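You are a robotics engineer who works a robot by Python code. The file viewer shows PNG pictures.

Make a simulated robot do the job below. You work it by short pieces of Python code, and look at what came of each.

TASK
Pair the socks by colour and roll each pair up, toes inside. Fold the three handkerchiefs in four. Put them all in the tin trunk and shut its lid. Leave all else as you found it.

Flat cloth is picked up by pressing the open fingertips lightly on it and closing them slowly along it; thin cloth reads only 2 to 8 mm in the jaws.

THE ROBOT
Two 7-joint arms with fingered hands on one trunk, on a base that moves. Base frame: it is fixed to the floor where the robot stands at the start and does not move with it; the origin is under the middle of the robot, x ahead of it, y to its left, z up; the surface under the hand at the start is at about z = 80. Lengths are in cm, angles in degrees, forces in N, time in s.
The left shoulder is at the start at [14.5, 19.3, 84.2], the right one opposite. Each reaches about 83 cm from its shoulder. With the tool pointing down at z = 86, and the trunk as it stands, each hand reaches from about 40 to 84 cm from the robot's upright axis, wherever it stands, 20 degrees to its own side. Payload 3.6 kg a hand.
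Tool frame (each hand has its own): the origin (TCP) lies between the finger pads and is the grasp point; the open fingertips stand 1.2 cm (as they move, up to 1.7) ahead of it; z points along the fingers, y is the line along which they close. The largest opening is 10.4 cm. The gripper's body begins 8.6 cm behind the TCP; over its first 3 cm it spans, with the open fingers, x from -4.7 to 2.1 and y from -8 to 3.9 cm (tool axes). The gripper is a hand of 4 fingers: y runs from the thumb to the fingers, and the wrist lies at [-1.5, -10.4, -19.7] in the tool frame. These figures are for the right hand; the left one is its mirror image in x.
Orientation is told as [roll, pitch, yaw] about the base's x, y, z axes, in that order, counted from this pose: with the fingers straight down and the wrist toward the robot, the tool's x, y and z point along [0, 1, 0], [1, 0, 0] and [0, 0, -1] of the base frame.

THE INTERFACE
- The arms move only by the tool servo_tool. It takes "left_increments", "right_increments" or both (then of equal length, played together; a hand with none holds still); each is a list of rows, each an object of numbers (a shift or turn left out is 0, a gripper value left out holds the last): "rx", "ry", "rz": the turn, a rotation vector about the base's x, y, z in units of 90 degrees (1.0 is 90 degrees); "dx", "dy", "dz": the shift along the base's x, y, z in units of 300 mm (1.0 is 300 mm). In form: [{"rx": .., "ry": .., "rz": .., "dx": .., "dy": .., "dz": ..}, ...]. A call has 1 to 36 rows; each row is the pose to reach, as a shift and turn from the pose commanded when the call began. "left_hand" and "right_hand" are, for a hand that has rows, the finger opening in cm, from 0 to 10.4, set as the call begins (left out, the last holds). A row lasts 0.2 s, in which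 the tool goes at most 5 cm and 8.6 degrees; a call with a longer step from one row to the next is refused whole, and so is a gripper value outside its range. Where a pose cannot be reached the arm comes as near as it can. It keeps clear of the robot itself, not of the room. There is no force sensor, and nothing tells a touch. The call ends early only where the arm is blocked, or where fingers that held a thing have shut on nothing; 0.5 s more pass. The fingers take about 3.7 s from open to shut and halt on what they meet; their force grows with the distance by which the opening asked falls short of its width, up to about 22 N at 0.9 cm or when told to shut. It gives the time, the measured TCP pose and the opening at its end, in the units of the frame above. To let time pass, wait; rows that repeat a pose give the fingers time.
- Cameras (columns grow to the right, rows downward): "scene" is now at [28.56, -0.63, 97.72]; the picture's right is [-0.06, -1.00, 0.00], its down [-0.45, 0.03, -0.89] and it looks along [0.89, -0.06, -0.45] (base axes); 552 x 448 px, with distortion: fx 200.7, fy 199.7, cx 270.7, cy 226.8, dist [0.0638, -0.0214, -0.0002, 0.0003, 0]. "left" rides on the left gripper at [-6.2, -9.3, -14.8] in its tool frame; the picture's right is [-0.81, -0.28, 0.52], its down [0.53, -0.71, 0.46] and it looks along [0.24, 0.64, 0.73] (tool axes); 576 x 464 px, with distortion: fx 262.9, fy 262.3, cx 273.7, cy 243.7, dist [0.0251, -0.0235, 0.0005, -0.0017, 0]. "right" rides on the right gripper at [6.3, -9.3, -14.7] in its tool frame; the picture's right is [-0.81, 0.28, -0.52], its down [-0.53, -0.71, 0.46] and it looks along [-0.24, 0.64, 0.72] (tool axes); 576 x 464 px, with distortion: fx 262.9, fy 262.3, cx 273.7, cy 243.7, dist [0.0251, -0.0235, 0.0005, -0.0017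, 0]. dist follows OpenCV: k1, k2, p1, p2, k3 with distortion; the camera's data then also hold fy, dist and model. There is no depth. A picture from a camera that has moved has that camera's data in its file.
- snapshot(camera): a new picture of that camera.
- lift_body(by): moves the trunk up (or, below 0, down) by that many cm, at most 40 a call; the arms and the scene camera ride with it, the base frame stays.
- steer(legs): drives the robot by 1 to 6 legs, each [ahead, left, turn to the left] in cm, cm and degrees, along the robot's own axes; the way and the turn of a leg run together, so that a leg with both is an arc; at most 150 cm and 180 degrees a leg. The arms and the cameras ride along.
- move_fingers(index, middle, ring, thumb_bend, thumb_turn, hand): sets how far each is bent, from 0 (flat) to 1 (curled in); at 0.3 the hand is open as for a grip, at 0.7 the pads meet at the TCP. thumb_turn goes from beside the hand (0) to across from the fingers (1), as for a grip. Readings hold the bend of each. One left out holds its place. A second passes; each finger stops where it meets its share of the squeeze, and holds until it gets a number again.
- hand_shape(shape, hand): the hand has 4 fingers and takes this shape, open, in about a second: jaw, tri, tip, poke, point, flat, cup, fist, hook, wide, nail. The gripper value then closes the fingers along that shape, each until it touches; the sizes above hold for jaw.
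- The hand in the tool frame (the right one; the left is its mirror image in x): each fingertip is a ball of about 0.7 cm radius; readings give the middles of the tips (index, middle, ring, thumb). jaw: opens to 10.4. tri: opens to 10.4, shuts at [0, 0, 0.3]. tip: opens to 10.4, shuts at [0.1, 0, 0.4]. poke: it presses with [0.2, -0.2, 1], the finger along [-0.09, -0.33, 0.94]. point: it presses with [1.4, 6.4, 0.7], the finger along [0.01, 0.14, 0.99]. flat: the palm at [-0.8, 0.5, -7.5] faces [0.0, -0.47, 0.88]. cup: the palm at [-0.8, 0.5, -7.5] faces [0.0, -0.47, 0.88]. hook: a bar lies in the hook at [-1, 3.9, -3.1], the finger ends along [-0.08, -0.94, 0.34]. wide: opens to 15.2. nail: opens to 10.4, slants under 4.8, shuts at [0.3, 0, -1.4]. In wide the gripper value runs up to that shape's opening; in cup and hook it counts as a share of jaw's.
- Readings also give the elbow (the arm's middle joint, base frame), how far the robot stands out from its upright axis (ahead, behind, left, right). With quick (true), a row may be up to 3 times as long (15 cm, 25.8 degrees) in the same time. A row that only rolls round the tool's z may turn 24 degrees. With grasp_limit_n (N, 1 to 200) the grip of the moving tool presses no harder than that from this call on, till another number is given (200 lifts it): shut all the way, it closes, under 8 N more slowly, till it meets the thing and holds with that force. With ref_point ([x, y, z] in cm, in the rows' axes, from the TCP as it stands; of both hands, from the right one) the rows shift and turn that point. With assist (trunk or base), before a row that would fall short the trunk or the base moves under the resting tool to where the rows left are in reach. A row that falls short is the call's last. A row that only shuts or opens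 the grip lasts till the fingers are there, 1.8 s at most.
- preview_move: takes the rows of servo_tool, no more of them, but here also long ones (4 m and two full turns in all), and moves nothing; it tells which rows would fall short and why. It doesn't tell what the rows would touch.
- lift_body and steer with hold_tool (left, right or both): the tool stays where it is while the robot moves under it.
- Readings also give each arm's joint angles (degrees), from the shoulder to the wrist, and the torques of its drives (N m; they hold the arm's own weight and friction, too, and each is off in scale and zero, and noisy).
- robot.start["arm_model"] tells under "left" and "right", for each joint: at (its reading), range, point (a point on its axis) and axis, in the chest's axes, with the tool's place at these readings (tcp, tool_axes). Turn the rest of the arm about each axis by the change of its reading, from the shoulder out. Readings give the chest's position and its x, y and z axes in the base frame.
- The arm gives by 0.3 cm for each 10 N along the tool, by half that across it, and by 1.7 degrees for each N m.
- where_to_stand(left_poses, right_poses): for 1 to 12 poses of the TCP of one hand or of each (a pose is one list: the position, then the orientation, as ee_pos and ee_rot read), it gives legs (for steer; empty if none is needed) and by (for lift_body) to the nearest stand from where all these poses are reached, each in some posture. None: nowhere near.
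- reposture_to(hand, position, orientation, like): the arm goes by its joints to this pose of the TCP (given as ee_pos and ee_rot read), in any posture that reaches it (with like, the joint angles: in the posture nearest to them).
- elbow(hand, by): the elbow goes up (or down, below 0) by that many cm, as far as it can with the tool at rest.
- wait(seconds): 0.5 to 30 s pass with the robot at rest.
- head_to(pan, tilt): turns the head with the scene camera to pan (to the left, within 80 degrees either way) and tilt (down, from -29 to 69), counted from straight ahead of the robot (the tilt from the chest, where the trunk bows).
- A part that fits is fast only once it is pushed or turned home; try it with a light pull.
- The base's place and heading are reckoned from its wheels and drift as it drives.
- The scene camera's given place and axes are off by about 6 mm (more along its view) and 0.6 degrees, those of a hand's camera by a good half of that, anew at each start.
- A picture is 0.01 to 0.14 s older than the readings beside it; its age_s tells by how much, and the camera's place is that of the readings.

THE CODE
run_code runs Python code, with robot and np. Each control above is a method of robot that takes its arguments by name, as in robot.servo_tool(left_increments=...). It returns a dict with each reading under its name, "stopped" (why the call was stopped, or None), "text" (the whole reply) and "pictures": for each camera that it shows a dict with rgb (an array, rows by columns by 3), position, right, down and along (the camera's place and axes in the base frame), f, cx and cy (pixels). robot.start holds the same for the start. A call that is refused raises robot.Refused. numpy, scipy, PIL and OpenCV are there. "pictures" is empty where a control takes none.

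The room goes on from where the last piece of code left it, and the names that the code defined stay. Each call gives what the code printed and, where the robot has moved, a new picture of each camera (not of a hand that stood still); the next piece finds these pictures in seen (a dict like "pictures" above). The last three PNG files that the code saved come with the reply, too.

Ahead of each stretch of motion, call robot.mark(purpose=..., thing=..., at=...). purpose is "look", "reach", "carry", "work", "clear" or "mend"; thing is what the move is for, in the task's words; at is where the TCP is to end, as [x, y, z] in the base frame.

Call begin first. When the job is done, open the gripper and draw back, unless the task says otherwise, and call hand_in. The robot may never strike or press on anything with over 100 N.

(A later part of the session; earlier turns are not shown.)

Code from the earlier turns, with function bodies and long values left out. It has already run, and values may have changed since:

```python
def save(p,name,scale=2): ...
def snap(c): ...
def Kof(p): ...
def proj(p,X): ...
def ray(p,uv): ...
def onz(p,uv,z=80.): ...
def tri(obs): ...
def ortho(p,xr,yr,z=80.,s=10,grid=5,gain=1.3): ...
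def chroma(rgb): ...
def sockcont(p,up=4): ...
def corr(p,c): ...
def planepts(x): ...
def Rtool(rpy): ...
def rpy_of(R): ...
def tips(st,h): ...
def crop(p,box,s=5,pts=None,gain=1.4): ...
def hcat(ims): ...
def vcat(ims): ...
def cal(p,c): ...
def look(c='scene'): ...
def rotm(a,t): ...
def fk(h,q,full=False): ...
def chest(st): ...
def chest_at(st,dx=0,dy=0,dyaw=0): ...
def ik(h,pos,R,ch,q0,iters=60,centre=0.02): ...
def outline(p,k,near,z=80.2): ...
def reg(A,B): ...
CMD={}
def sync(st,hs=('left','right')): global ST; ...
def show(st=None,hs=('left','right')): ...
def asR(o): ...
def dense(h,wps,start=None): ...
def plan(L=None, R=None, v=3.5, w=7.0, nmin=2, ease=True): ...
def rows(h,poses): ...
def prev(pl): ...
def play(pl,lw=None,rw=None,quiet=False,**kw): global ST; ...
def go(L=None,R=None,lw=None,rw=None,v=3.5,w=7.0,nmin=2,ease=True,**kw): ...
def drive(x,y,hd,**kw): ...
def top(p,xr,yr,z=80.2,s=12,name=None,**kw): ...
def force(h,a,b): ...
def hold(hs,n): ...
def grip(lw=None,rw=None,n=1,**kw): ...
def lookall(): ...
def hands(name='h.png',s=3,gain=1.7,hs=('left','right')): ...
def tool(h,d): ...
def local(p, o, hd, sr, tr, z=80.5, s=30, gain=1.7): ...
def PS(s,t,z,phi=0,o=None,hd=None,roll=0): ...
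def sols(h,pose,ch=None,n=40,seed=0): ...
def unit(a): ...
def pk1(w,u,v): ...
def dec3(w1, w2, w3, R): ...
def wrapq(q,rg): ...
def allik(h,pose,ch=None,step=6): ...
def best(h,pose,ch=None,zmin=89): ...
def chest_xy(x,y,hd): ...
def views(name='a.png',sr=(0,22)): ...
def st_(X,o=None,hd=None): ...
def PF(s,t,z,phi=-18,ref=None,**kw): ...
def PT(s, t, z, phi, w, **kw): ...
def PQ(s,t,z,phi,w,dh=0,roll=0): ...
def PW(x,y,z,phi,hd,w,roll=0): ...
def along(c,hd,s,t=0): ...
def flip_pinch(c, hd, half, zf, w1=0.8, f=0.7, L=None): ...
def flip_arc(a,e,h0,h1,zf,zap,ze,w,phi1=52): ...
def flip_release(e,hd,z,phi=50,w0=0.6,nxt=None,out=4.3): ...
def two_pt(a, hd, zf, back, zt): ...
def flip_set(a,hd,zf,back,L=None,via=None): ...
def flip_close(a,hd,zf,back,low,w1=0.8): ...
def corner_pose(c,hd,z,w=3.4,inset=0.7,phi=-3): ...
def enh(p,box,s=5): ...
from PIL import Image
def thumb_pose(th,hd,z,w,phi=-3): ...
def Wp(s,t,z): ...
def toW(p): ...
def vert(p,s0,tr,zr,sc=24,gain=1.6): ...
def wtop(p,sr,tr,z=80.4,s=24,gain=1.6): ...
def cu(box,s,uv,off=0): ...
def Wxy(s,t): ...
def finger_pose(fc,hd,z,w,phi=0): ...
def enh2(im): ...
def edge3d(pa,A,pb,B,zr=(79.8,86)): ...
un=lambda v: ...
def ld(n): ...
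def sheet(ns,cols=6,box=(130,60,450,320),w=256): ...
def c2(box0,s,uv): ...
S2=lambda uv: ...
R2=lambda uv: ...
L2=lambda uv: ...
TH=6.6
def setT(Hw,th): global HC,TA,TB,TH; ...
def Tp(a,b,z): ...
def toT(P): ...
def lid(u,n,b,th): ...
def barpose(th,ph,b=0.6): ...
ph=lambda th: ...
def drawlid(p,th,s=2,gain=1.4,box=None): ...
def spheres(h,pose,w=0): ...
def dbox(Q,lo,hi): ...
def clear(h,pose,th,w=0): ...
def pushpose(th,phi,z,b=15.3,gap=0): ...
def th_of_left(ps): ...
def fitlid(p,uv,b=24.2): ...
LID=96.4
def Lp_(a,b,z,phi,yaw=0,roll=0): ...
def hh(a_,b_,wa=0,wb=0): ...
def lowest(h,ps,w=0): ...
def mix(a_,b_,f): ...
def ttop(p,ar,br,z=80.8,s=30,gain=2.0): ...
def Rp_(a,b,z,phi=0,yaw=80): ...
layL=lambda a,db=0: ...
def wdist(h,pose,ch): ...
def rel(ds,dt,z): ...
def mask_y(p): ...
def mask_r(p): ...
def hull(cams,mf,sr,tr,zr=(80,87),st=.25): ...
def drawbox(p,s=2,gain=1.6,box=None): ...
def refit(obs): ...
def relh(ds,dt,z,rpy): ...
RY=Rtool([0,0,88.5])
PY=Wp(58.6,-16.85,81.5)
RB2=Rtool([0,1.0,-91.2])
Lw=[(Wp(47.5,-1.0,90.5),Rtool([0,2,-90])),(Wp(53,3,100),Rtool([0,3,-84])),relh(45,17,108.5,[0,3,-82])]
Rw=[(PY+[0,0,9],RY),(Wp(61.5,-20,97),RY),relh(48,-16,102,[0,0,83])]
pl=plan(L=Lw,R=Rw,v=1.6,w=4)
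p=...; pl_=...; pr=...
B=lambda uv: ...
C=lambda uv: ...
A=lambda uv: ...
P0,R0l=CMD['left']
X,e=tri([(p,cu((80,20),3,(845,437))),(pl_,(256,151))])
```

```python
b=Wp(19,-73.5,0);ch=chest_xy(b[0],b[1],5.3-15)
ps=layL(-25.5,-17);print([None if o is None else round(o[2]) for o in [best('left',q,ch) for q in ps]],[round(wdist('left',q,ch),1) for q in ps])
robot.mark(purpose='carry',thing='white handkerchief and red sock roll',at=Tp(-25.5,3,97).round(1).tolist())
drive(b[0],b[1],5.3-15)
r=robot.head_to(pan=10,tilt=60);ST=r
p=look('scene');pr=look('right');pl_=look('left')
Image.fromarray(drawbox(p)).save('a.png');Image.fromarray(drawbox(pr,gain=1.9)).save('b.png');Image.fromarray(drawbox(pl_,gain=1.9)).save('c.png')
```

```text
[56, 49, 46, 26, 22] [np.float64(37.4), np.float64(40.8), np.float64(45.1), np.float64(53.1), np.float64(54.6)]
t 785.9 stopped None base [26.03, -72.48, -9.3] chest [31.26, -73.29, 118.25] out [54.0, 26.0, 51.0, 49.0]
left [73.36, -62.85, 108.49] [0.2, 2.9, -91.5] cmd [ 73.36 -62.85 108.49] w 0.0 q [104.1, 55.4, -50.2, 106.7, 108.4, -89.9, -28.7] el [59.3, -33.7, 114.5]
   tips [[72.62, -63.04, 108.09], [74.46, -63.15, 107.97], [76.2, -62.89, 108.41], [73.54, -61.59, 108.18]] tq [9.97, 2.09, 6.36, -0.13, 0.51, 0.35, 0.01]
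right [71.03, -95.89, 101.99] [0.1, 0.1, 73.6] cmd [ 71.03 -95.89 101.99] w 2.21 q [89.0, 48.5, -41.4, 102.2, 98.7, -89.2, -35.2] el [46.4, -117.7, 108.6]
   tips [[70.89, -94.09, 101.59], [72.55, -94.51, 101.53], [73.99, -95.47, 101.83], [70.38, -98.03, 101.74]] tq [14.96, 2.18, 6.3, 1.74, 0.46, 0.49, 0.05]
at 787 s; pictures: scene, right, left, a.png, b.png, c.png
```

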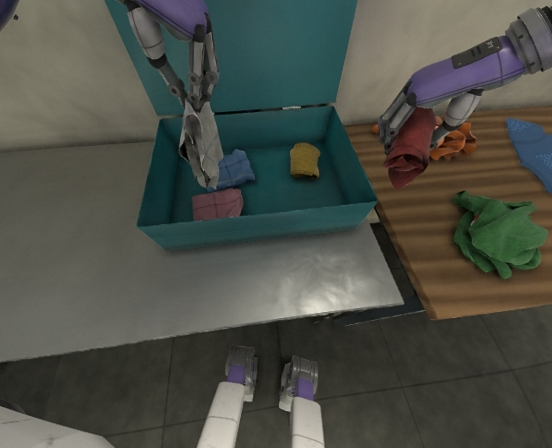

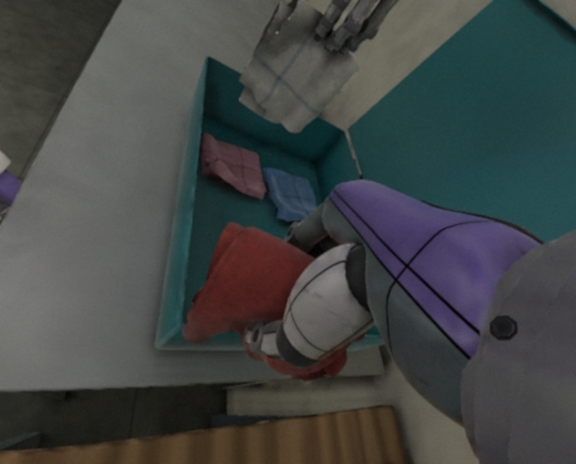

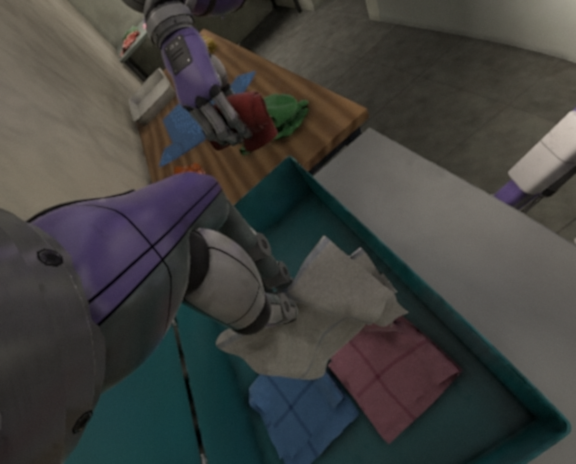

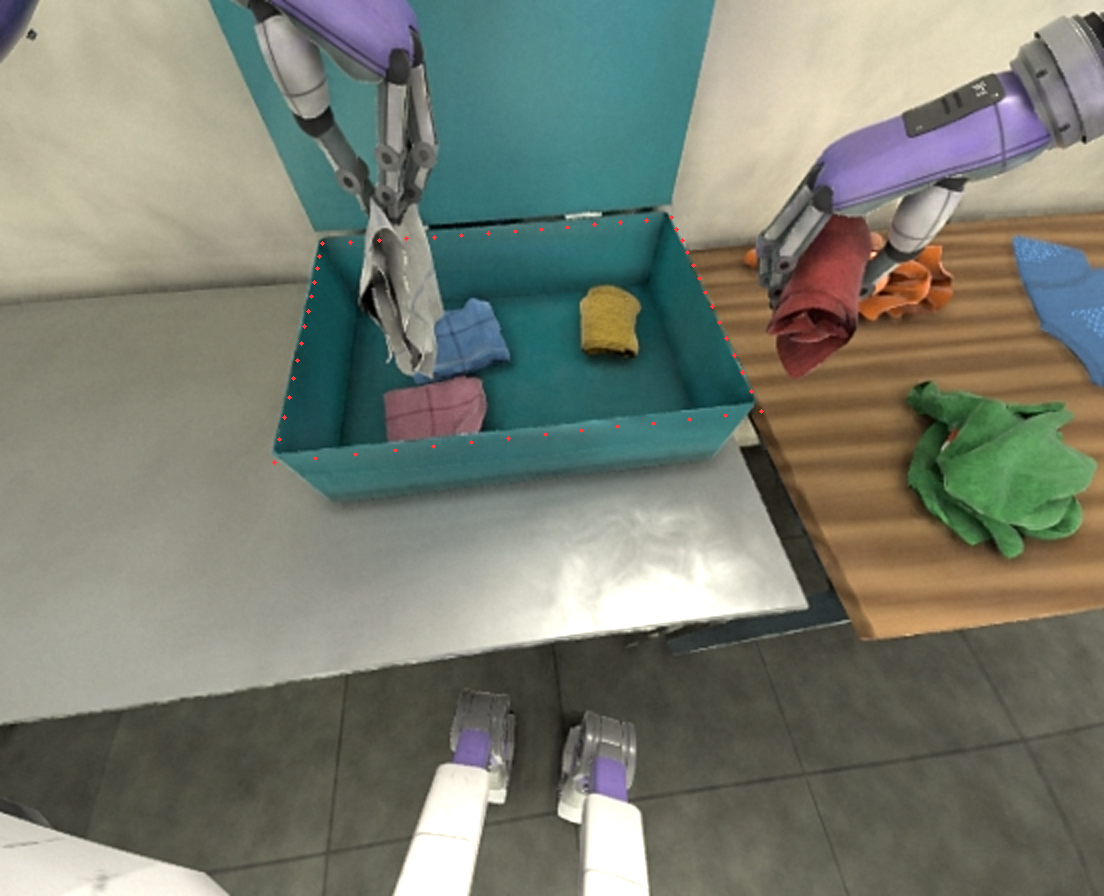

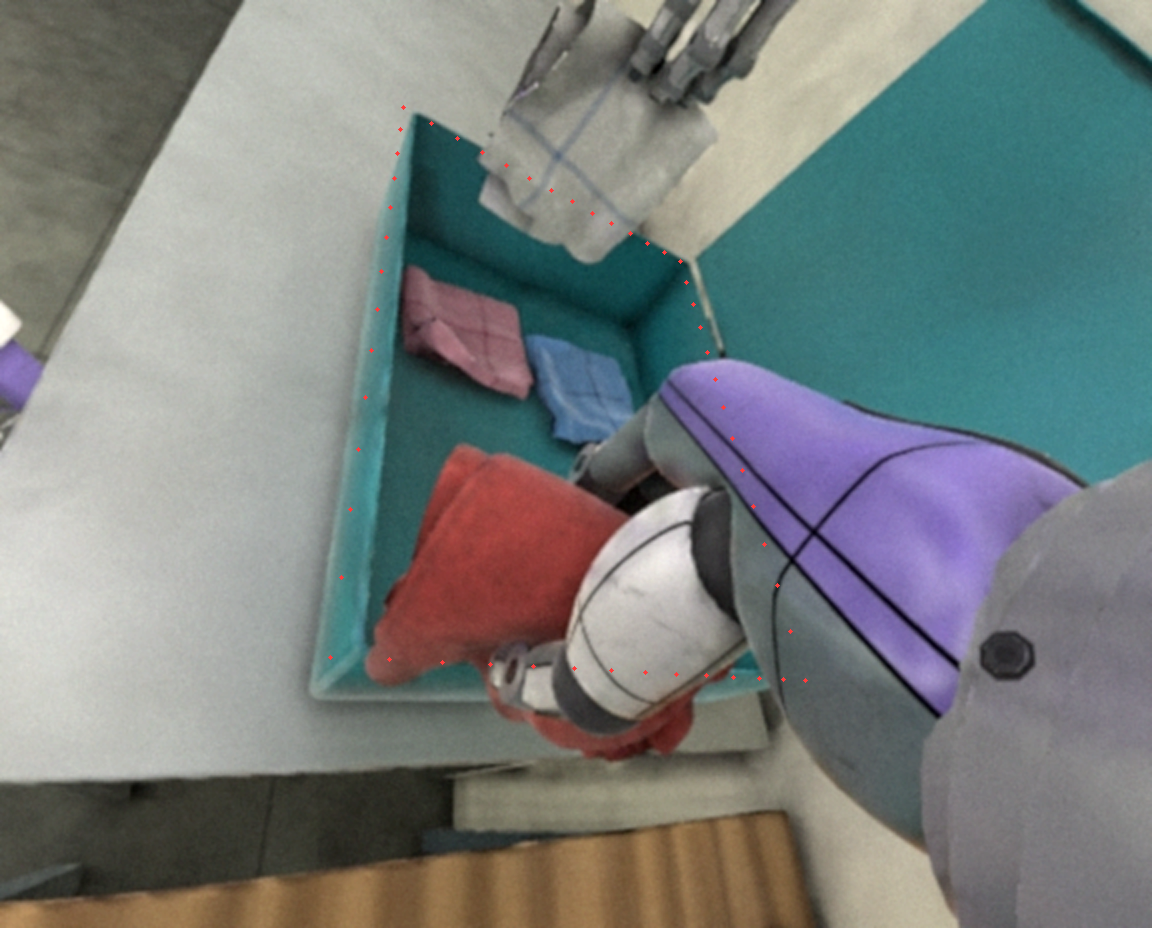

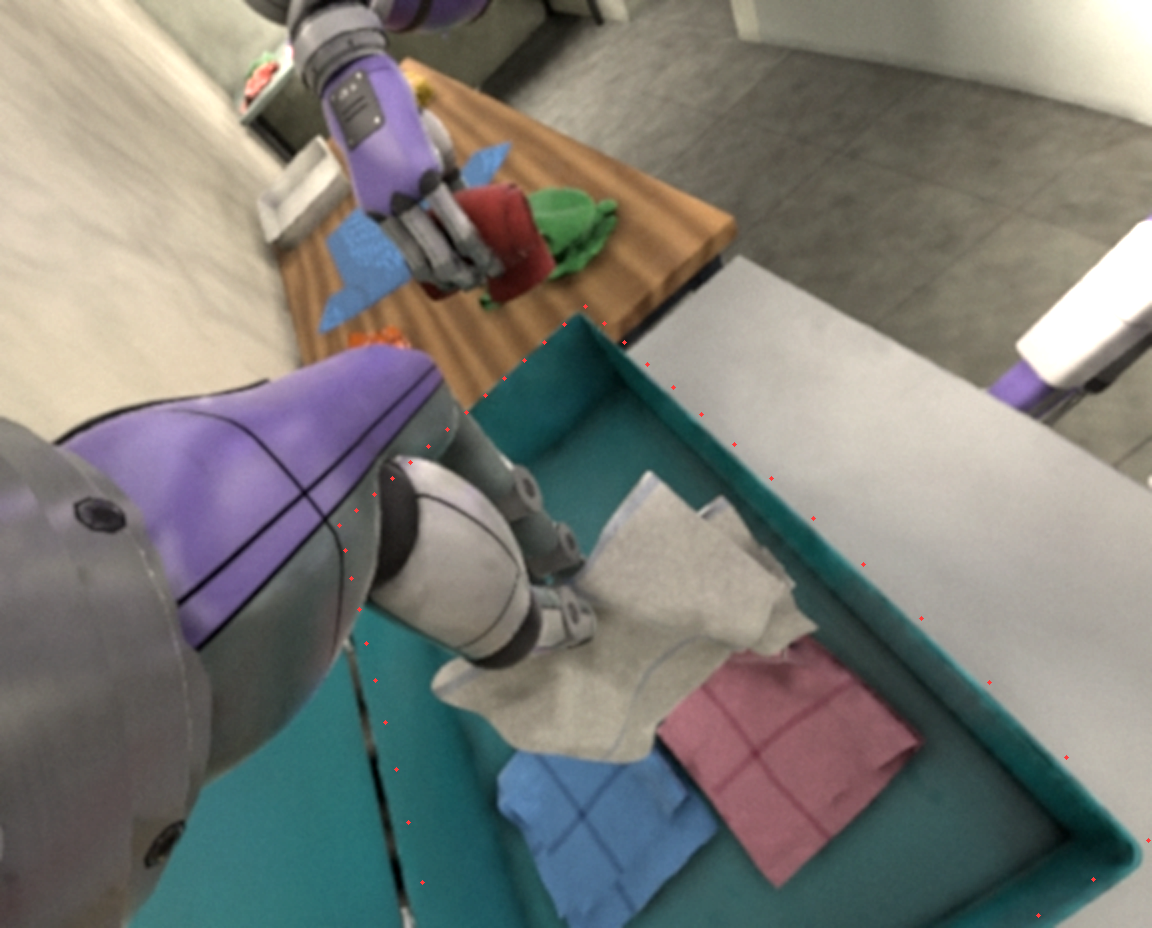

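```python
refit([('FL',p,(274,453)),('FR',p,(753,403)),('BL',p,(317,235)),('BR',p,(668,211)),('FL',pr,(417,114)),('BL',pr,(690,262)),('FL',pl_,(1141,852)),('FR',pl_,(579,314))])
print(toT(CMD['left'][0]),toT(CMD['right'][0]))
Image.fromarray(ttop(p,(-36,0),(-24,24),s=20)).save('a.png')
AW=-25.2
Lb=[Lp_(AW,3.2,99,6,-90),Lp_(AW,2.4,94.8,12,-90),Lp_(AW,-0.8,92.2,19,-90),Lp_(AW,-4.2,89.0,27,-90),Lp_(AW,-7.3,85.6,35,-90),Lp_(AW,-9.2,83.0,40,-90),Lp_(AW,-13.3,83.1,30,-90)]
Rpark=(Tp(-27,-31,102),Rtool([0,0,TH+45]))
for q in Lb: print(toT(q[0]).round(1),clear('left',q,LID,3),hh(q,CMD['right'],3,2.2),hh(q,Rpark,3,2.2))
prev(plan(L=Lb,v=1.5))
```

```text
hinge W [ 92.13 -76.62  91.8 ] angle 7.14 res [0.3 0.3 0.8 0.4 0.2 0.9 0.8 0.4]
[-24.6437394    8.05745059 108.49      ] [-31.06278335 -24.43664695 101.99      ]
[-25.2   3.2  99. ] {'lid': 21.5, 'i': 14, 'box': 9.9, 'j': 0, 'wall': 25.2} 19.2 25.6
[-25.2   2.4  94.8] {'lid': 21.1, 'i': 14, 'box': 8.0, 'j': 0, 'wall': 25.2} 17.8 24.3
[-25.2  -0.8  92.2] {'lid': 20.9, 'i': 14, 'box': 7.8, 'j': 0, 'wall': 25.2} 14.4 20.7
[-25.2  -4.2  89. ] {'lid': 20.5, 'i': 14, 'box': 7.7, 'j': 3, 'wall': 25.2} 11.1 16.5
[-25.2  -7.3  85.6] {'lid': 20.1, 'i': 14, 'box': 6.9, 'j': 9, 'wall': 25.2} 6.8 11.8
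[-25.2  -9.2  83. ] {'lid': 19.8, 'i': 14, 'box': 4.7, 'j': 12, 'wall': 25.2} 3.2 8.2
[-25.2 -13.3  83.1] {'lid': 19.9, 'i': 14, 'box': 2.2, 'j': 9, 'wall': 25.2} 3.0 8.0
26 rows: every row is in reach
left fingertips at the last pose, as now bent (base frame): [[74.7, -84.2, 82.7], [76.5, -84.0, 82.5], [78.2, -83.7, 83.1], [75.4, -82.9, 83.4]]
at 788 s; pictures: scene, a.png
```

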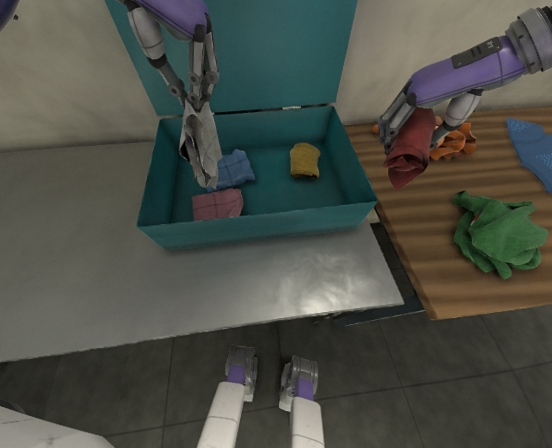

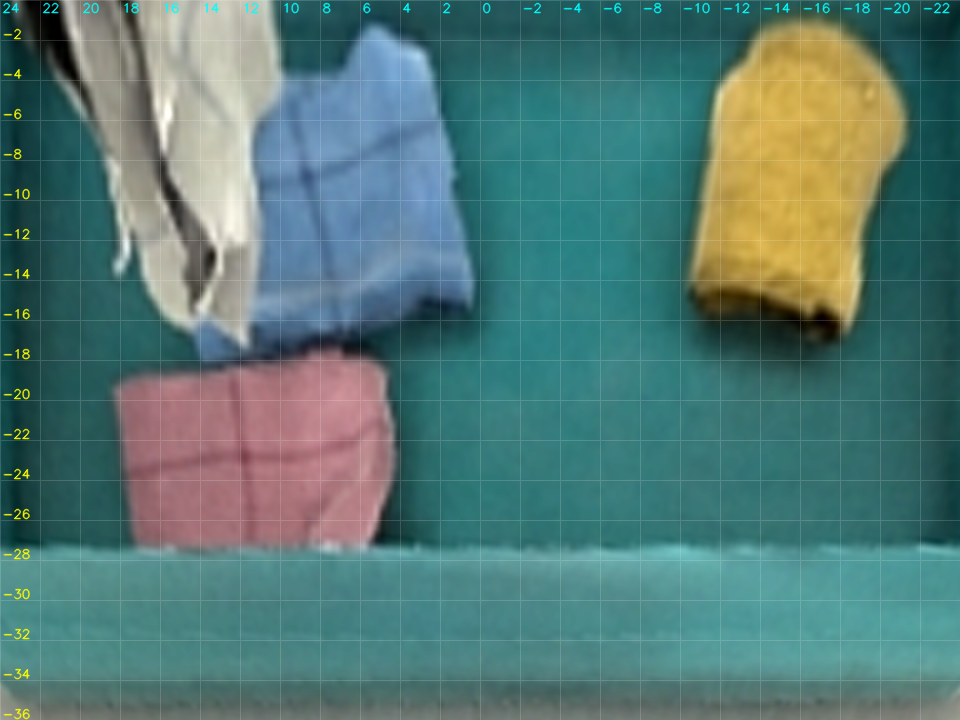

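```python
Rpark=(Tp(-27,-31,102),Rtool([0,0,TH+25]));R0_=CMD['right']
print([hh(q,Rpark,3,2.2) for q in Lb])
pl=plan(L=Lb[:4],R=[mix(R0_,Rpark,f) for f in (.45,.7,.87,1)],v=1.5,w=4.5)
if prev(pl):
    robot.mark(purpose='carry',thing='white handkerchief',at=Lb[5][0].round(1).tolist())
    play(pl)
    p=look('scene');pr=look('right');pl_=look('left')
    Image.fromarray(crop(p,(200,140,320,240),8,gain=1.8)).save('a.png')
    Image.fromarray(crop(pl_,(170,190,460,464),4,gain=2.0)).save('c.png')
```

```text
[26.2, 25.0, 21.4, 17.2, 12.4, 8.9, 8.7]
18 rows: every row is in reach
left fingertips at the last pose, as now bent (base frame): [[73.6, -75.2, 88.6], [75.4, -75.0, 88.4], [77.1, -74.7, 89.0], [74.2, -73.8, 89.2]]
right fingertips at the last pose, as now bent (base frame): [[77.0, -100.4, 101.6], [77.9, -101.9, 101.6], [78.3, -103.5, 101.9], [74.0, -103.0, 101.7]]
t 792.2 stopped None base [26.03, -72.5, -9.3] chest [31.26, -73.29, 118.22] out [60.0, 26.0, 38.0, 51.0]
left [74.31, -75.08, 88.95] [0.2, 26.9, -82.8] cmd [ 74.33 -75.08  89.  ] w 0.0 q [98.1, 26.9, -74.4, 95.5, 74.3, -87.8, -8.3] el [65.3, -47.7, 108.2]
   tips [[73.58, -75.2, 88.5], [75.42, -74.98, 88.36], [77.12, -74.66, 88.89], [74.3, -73.79, 89.19]] tq [12.2, 0.91, 7.32, 1.47, 0.07, 0.13, -0.03]
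right [75.91, -101.9, 102.0] [0.0, 0.0, 32.0] cmd [  75.88 -101.9   102.  ] w 2.0 q [87.8, 54.0, -40.8, 104.1, 78.9, -79.8, -1.6] el [44.0, -119.4, 109.3]
   tips [[76.86, -100.62, 101.62], [77.78, -102.05, 101.58], [78.23, -103.75, 102.01], [74.14, -103.03, 101.76]] tq [13.76, 3.35, 6.7, 2.0, 0.14, 0.65, 0.01]
at 792 s; pictures: scene, right, left, a.png, c.png
```

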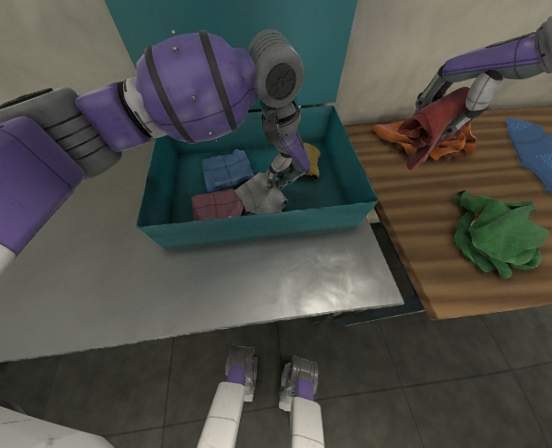

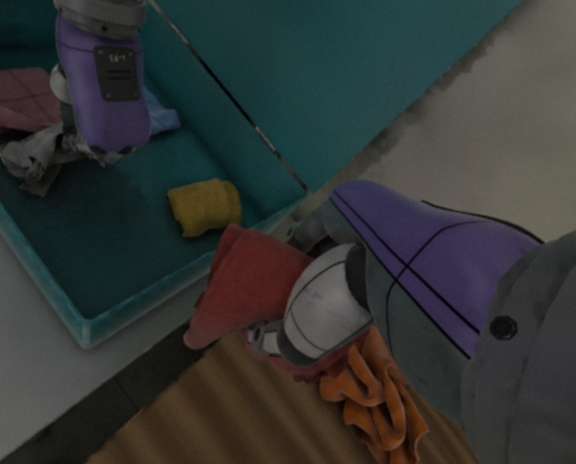

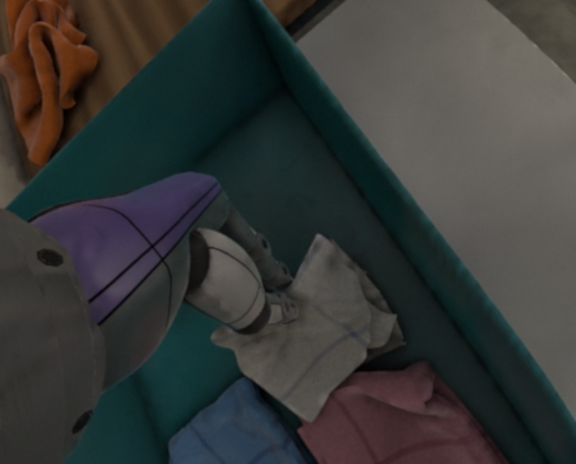

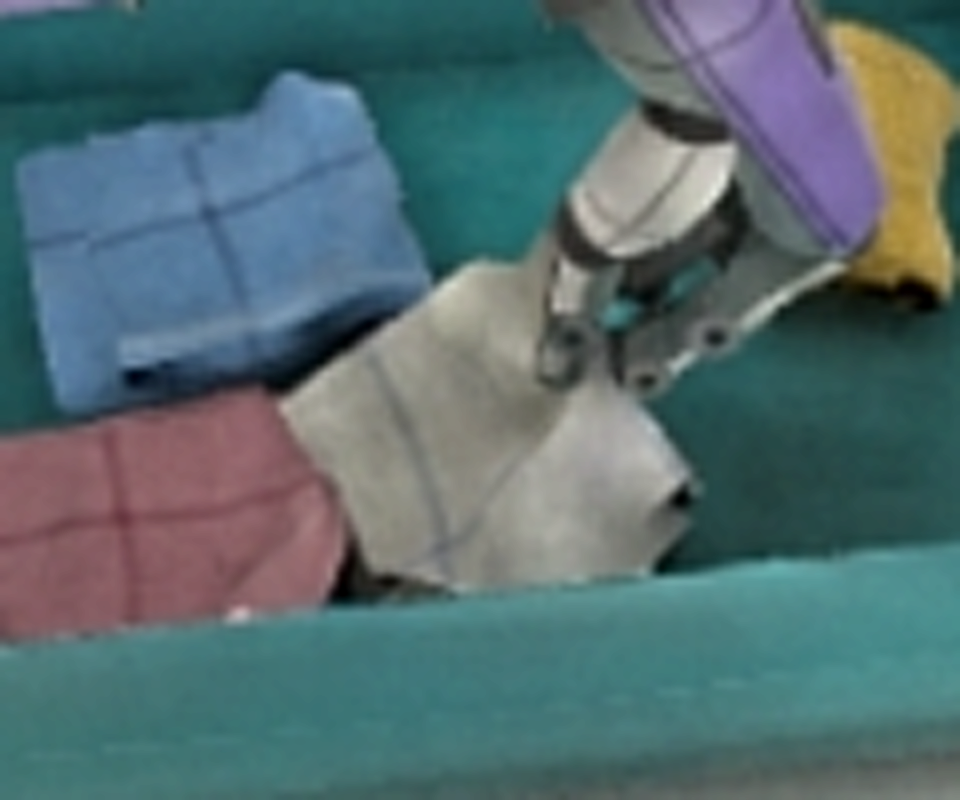

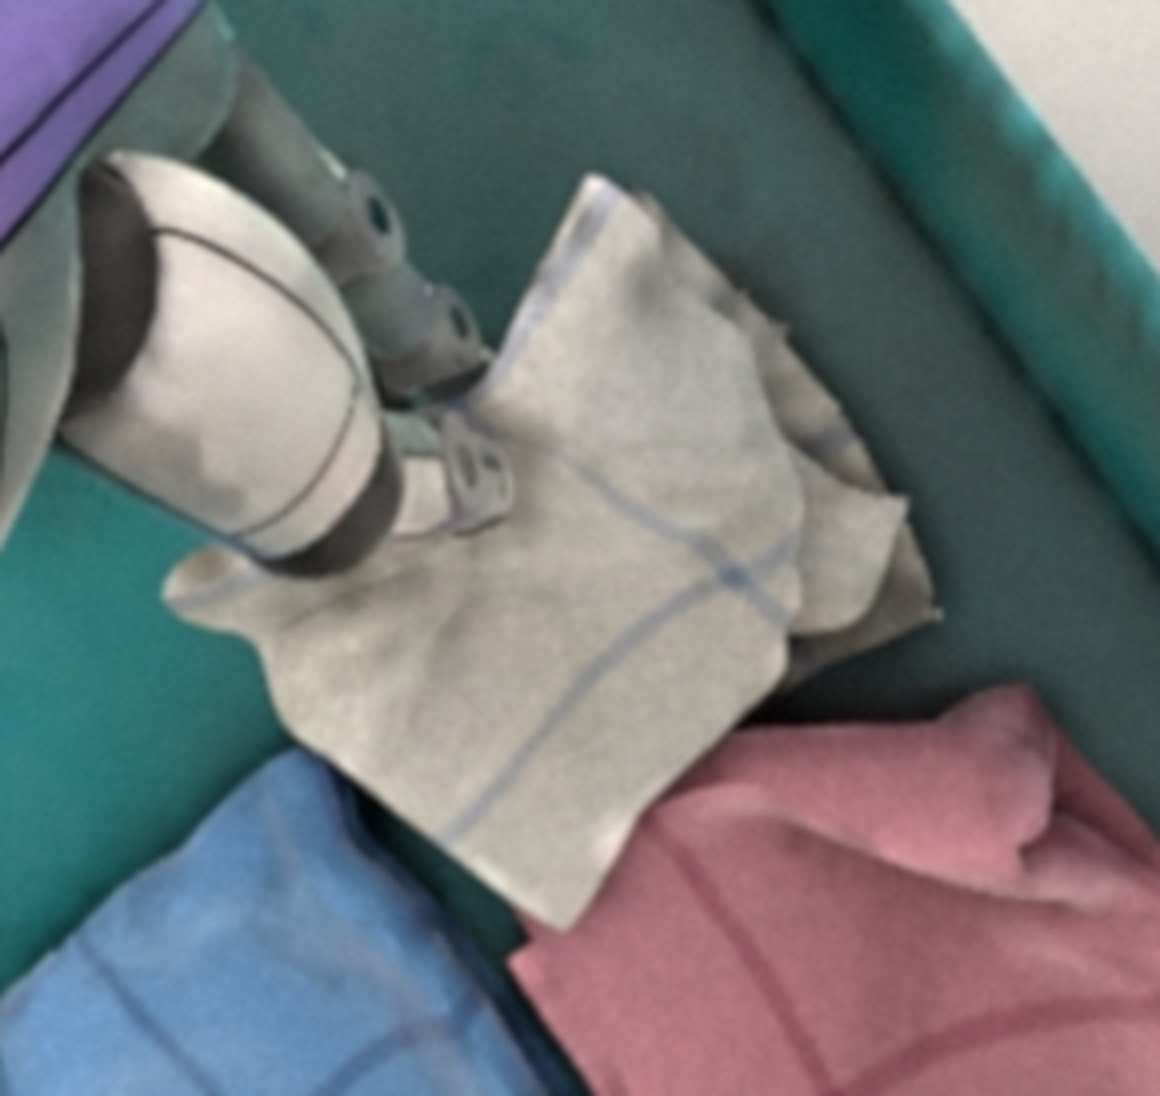

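```python
Image.fromarray(crop(pr,(0,100,130,215),8,gain=2.6)).save('a.png')
Image.fromarray(hcat([ttop(pr,(-36,-12),(-14,10),s=26,gain=2.6),ttop(pl_,(-36,-12),(-14,10),s=26,gain=2.2)])).save('b.png')
print(toT(pr['position']))
```

```text
[-37.38707748 -29.31126467 116.91215884]
at 792 s; pictures: a.png, b.png
```

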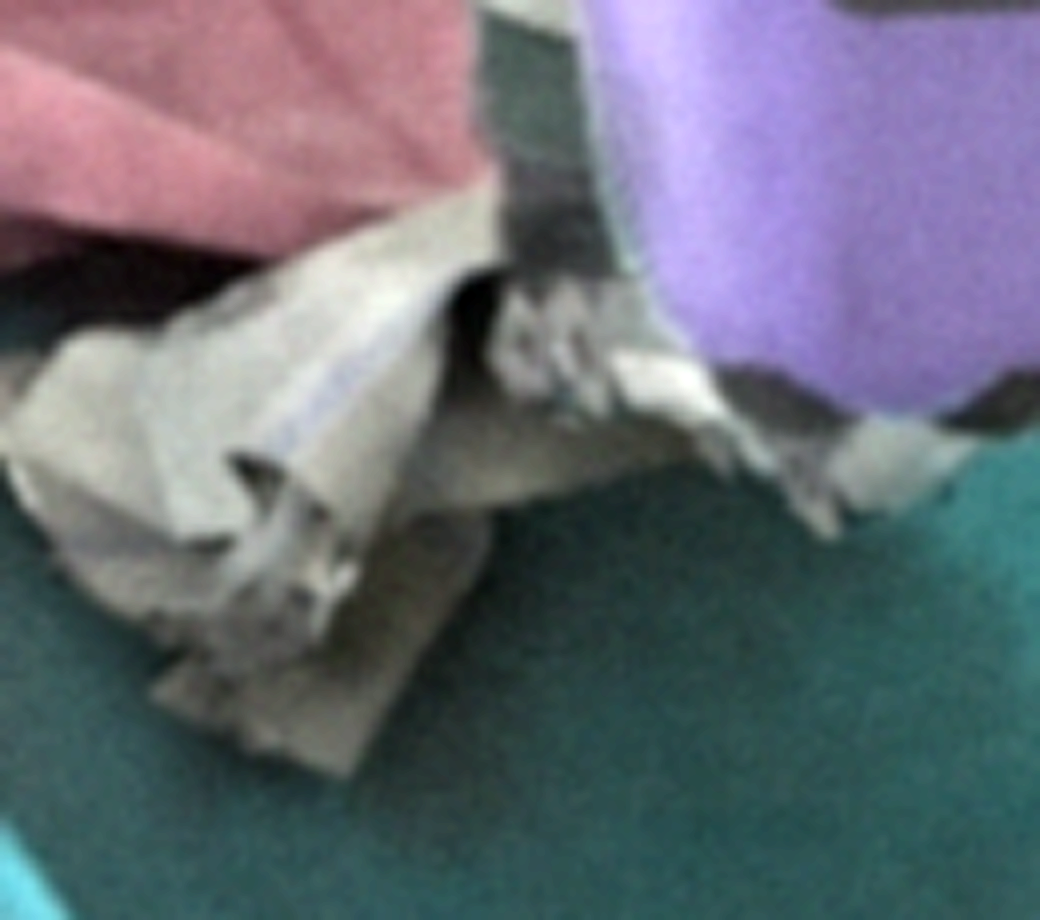

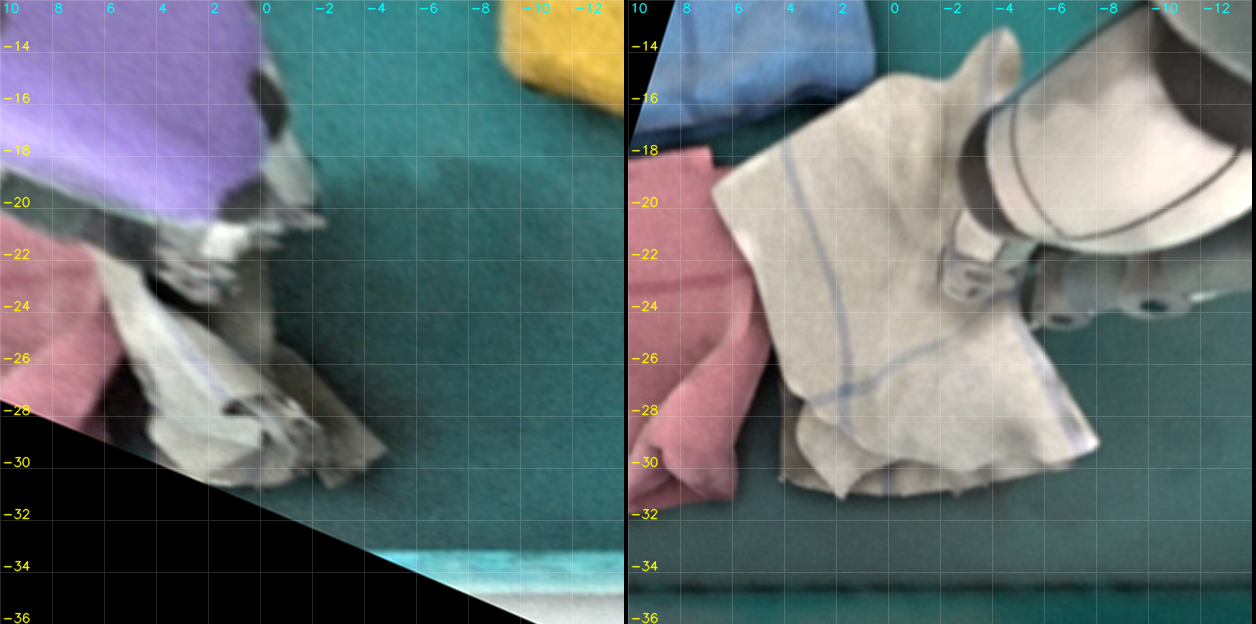

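```python
robot.mark(purpose='mend',thing='white handkerchief',at=Tp(AW,-8.6,91).round(1).tolist())
go(L=[Lp_(AW,-6.3,90.6,28,-90),Lp_(AW,-8.6,91.0,29,-90)],v=1.0,w=4)
p=look('scene');pr=look('right');pl_=look('left')
Image.fromarray(crop(pr,(0,100,150,235),7,gain=2.6)).save('a.png')
Image.fromarray(crop(p,(220,140,340,240),7,gain=1.8)).save('b.png')
Image.fromarray(crop(pl_,(170,190,460,464),3,gain=2.0)).save('c.png')
```

```text
t 794.5 stopped None base [26.03, -72.5, -9.3] chest [31.26, -73.3, 118.22] out [60.0, 26.0, 33.0, 51.0]
left [74.88, -79.48, 90.97] [-0.3, 29.0, -83.1] cmd [ 74.88 -79.45  91.  ] w 0.0 q [101.6, 17.5, -74.6, 86.5, 75.1, -91.3, -7.7] el [66.5, -52.8, 109.5]
   tips [[74.15, -79.58, 90.52], [75.98, -79.36, 90.37], [77.69, -79.06, 90.89], [74.87, -78.2, 91.25]] tq [13.44, -0.27, 7.06, 0.78, 0.05, 0.1, -0.09]
at 795 s; pictures: scene, left, a.png, b.png, c.png
```

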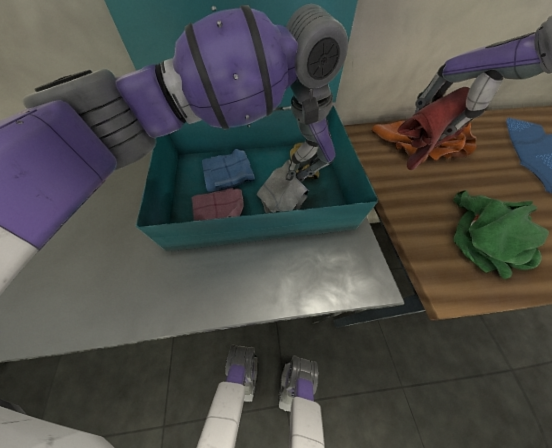

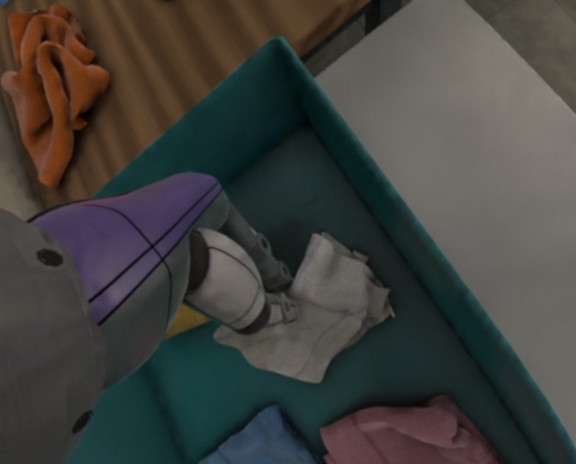

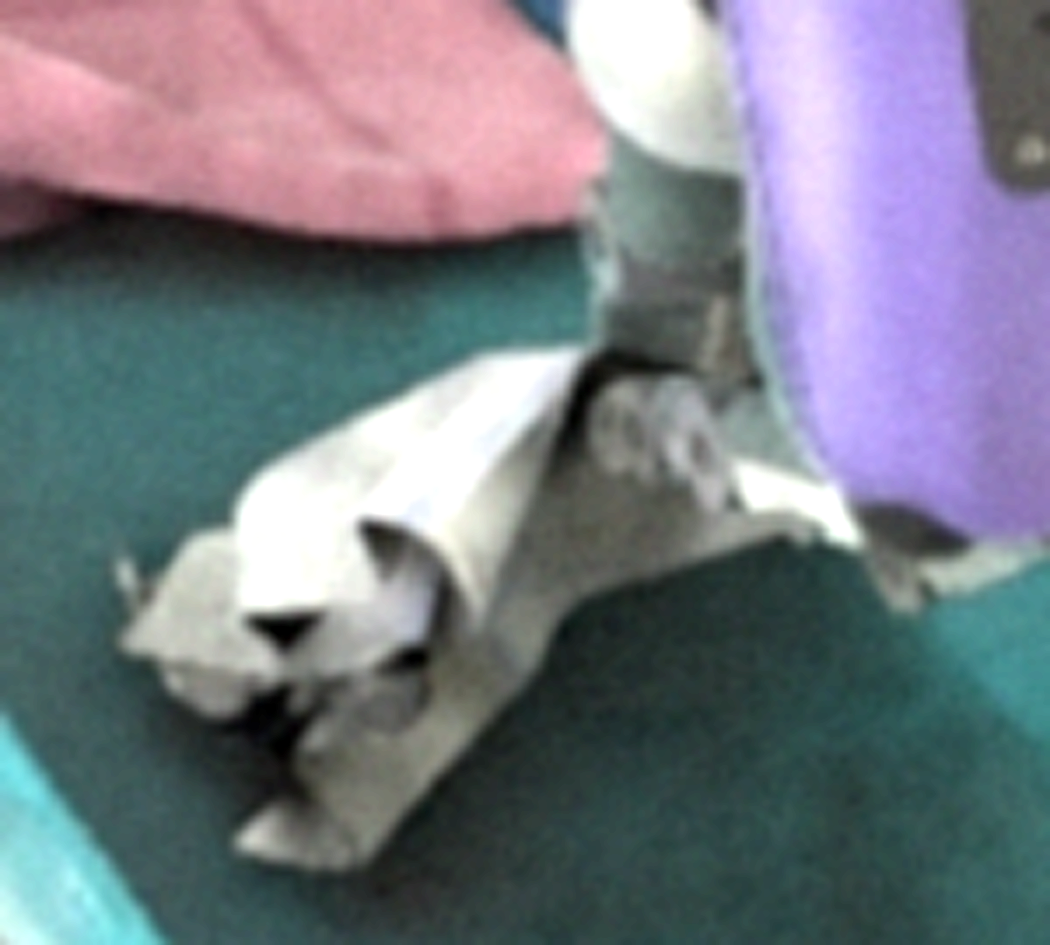

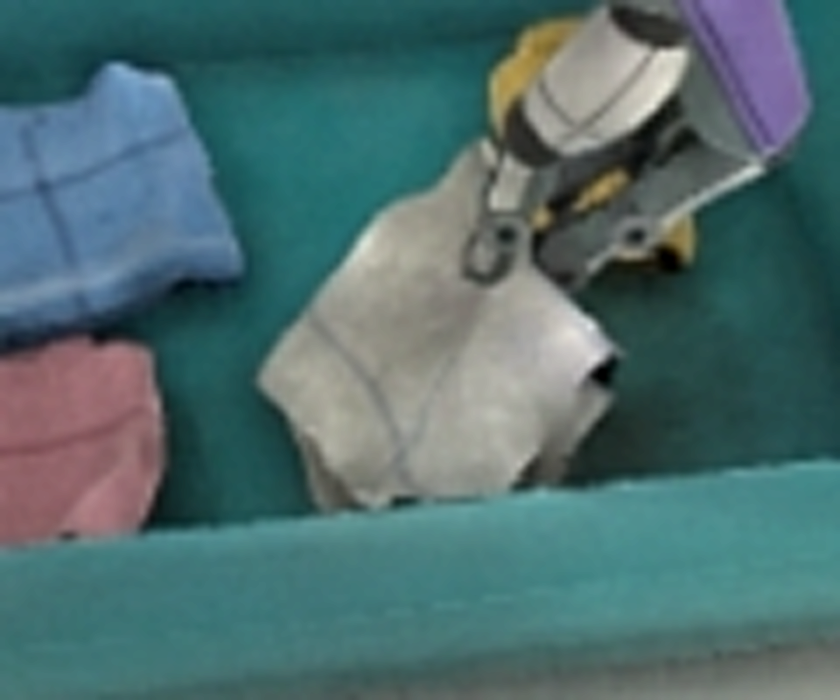

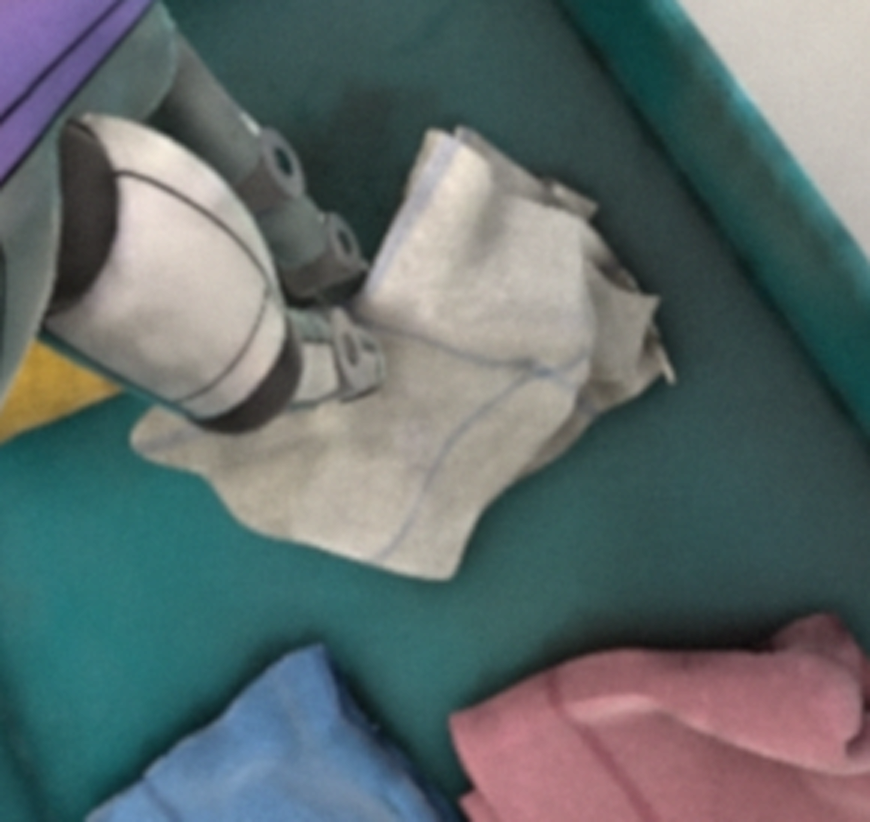

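```python
e=Lp_(AW,1.0,97.2,34,-90)
robot.mark(purpose='mend',thing='white handkerchief',at=e[0].round(1).tolist())
go(L=[Lp_(AW,-7.8,95,30,-90),Lp_(AW,-3.5,97,32,-90),e],v=1.5,w=4)
p=look('scene');pr=look('right');pl_=look('left')
Image.fromarray(crop(pr,(0,30,150,200),6,gain=2.4)).save('a.png')
Image.fromarray(crop(p,(190,110,310,230),7,gain=1.8)).save('b.png')
Image.fromarray(crop(pl_,(170,190,460,464),3,gain=2.0)).save('c.png')
```

```text
t 797.5 stopped None base [26.03, -72.5, -9.3] chest [31.27, -73.29, 118.17] out [60.0, 26.0, 40.0, 51.0]
left [73.64, -69.95, 97.21] [0.1, 33.7, -83.0] cmd [ 73.69 -69.92  97.2 ] w 0.0 q [106.2, 31.1, -70.7, 100.3, 82.7, -101.4, -7.0] el [65.8, -45.6, 112.5]
   tips [[72.9, -70.01, 96.76], [74.74, -69.78, 96.62], [76.45, -69.53, 97.16], [73.64, -68.7, 97.6]] tq [11.7, 0.75, 6.74, 0.85, 0.11, -0.1, 0.08]
at 798 s; pictures: scene, left, a.png, b.png, c.png
```

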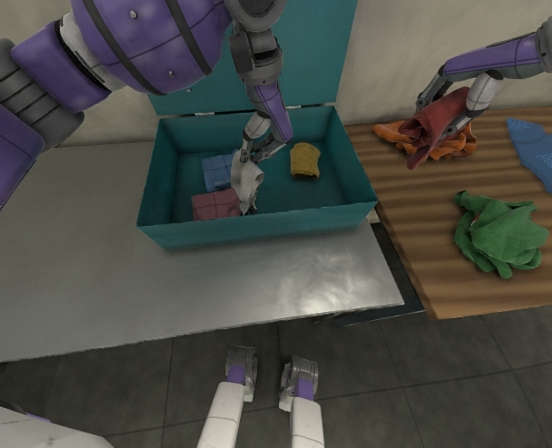

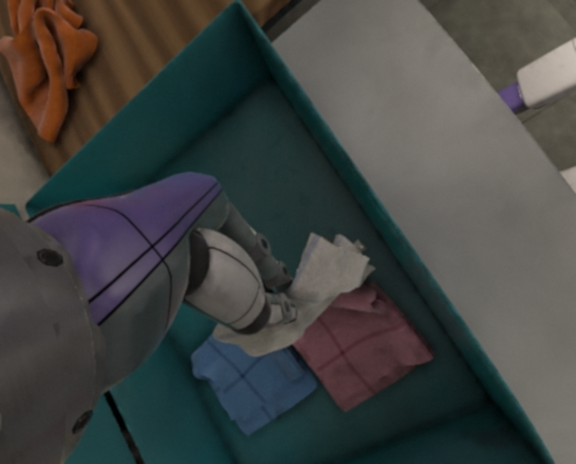

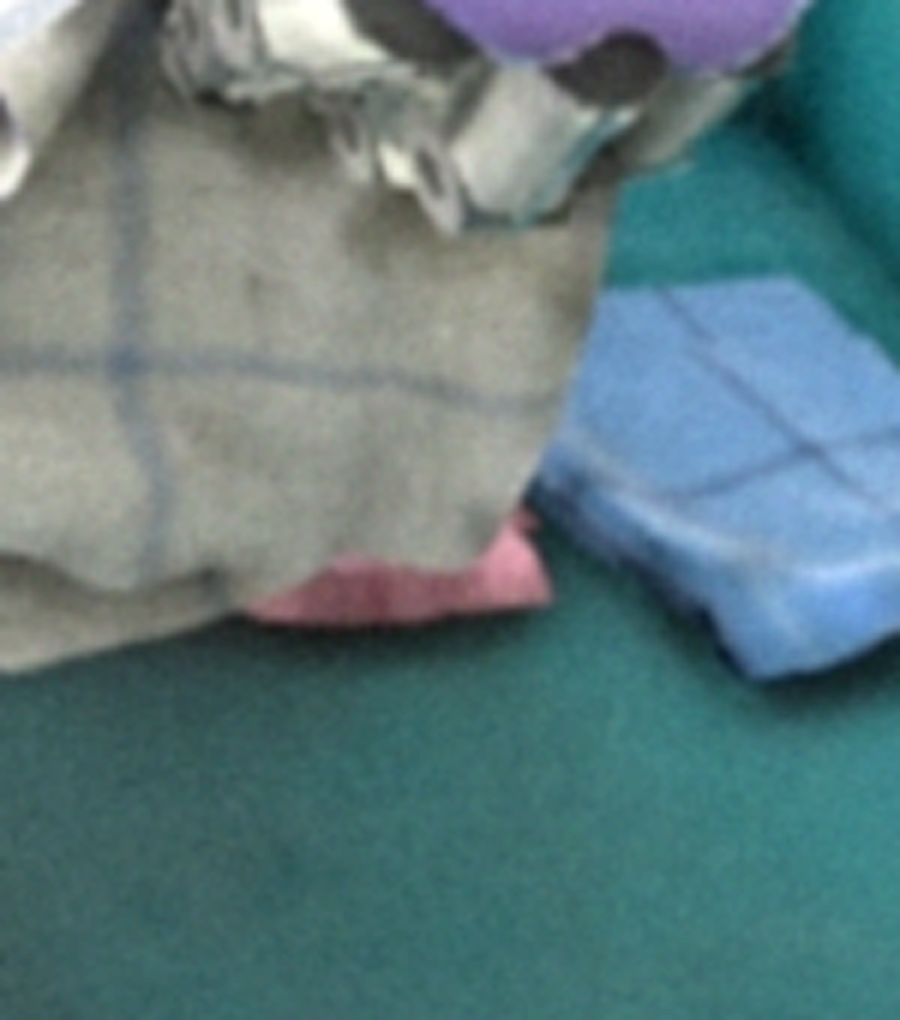

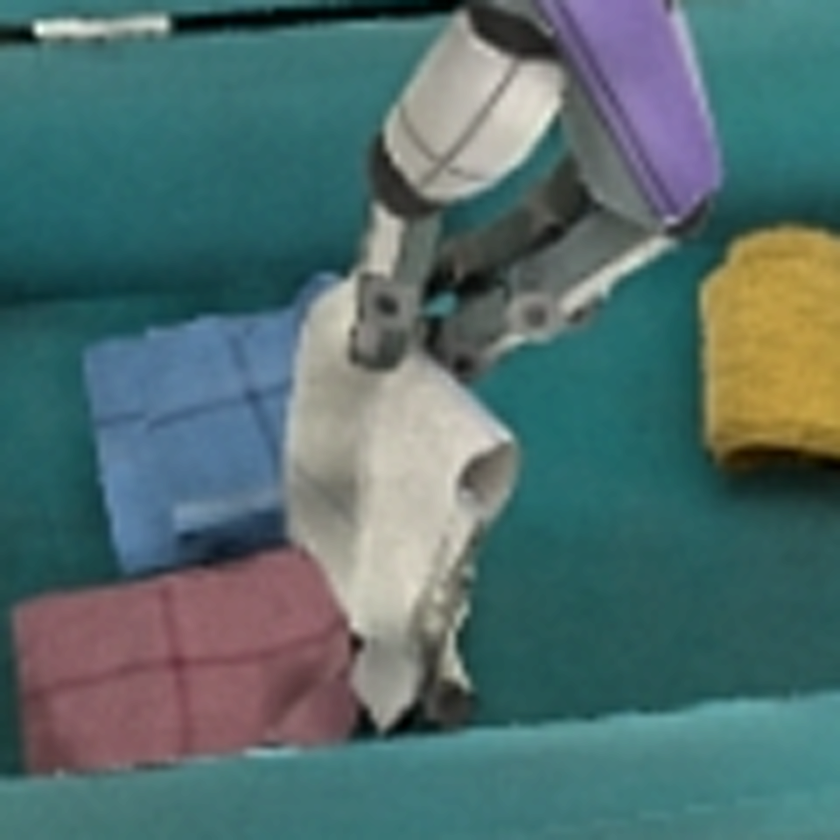

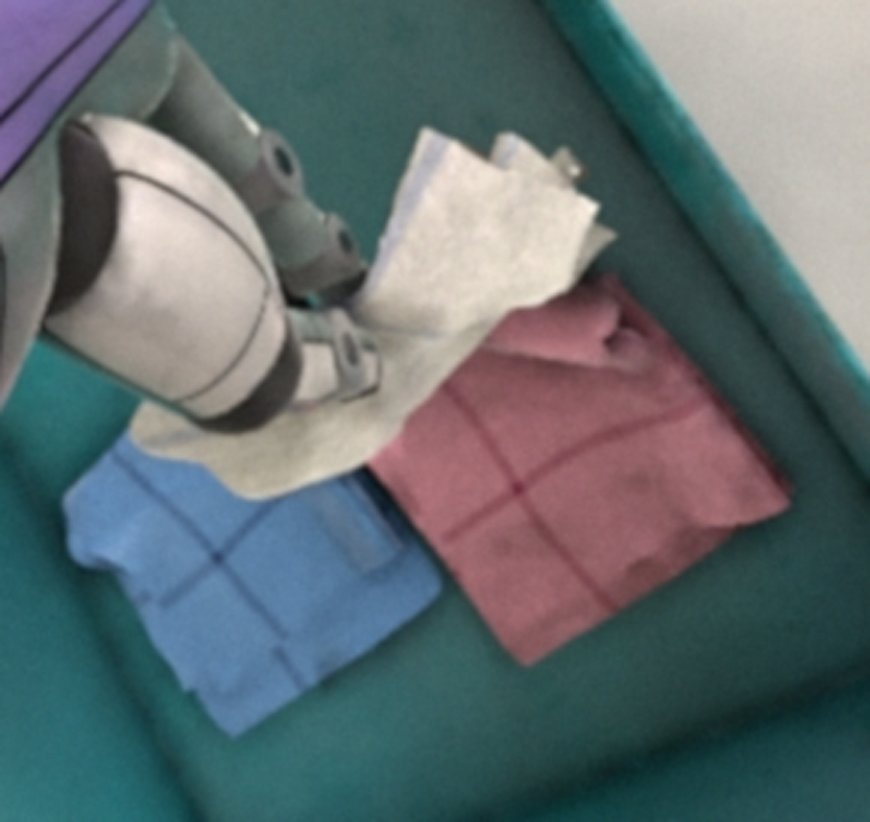

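```python
e=Lp_(AW,2.0,96.6,-16,-90)
print(clear('left',e,LID))
robot.mark(purpose='mend',thing='white handkerchief',at=e[0].round(1).tolist())
go(L=[e],v=1.5,w=4.5)
p=look('scene');pr=look('right');pl_=look('left')
Image.fromarray(crop(pr,(0,0,150,200),5,gain=2.4)).save('a.png')
Image.fromarray(crop(p,(190,110,310,230),7,gain=1.8)).save('b.png')
Image.fromarray(crop(pl_,(170,190,460,464),3,gain=2.0)).save('c.png')
```

```text
{'lid': 20.7, 'i': 14, 'box': 8.9, 'j': 0, 'wall': 25.2}
t 801.0 stopped None base [26.03, -72.5, -9.3] chest [31.23, -73.28, 118.27] out [60.0, 26.0, 53.0, 51.0]
left [73.56, -68.89, 96.61] [0.2, -16.0, -82.6] cmd [ 73.56 -68.93  96.6 ] w 0.0 q [77.1, 59.7, -48.5, 115.1, 100.1, -55.2, -32.3] el [54.8, -31.5, 107.3]
   tips [[72.87, -69.31, 96.3], [74.72, -69.17, 96.21], [76.38, -68.52, 96.52], [73.57, -67.78, 95.91]] tq [9.0, 4.76, 7.09, 1.18, 0.45, 0.49, 0.08]
at 801 s; pictures: scene, left, a.png, b.png, c.png
```

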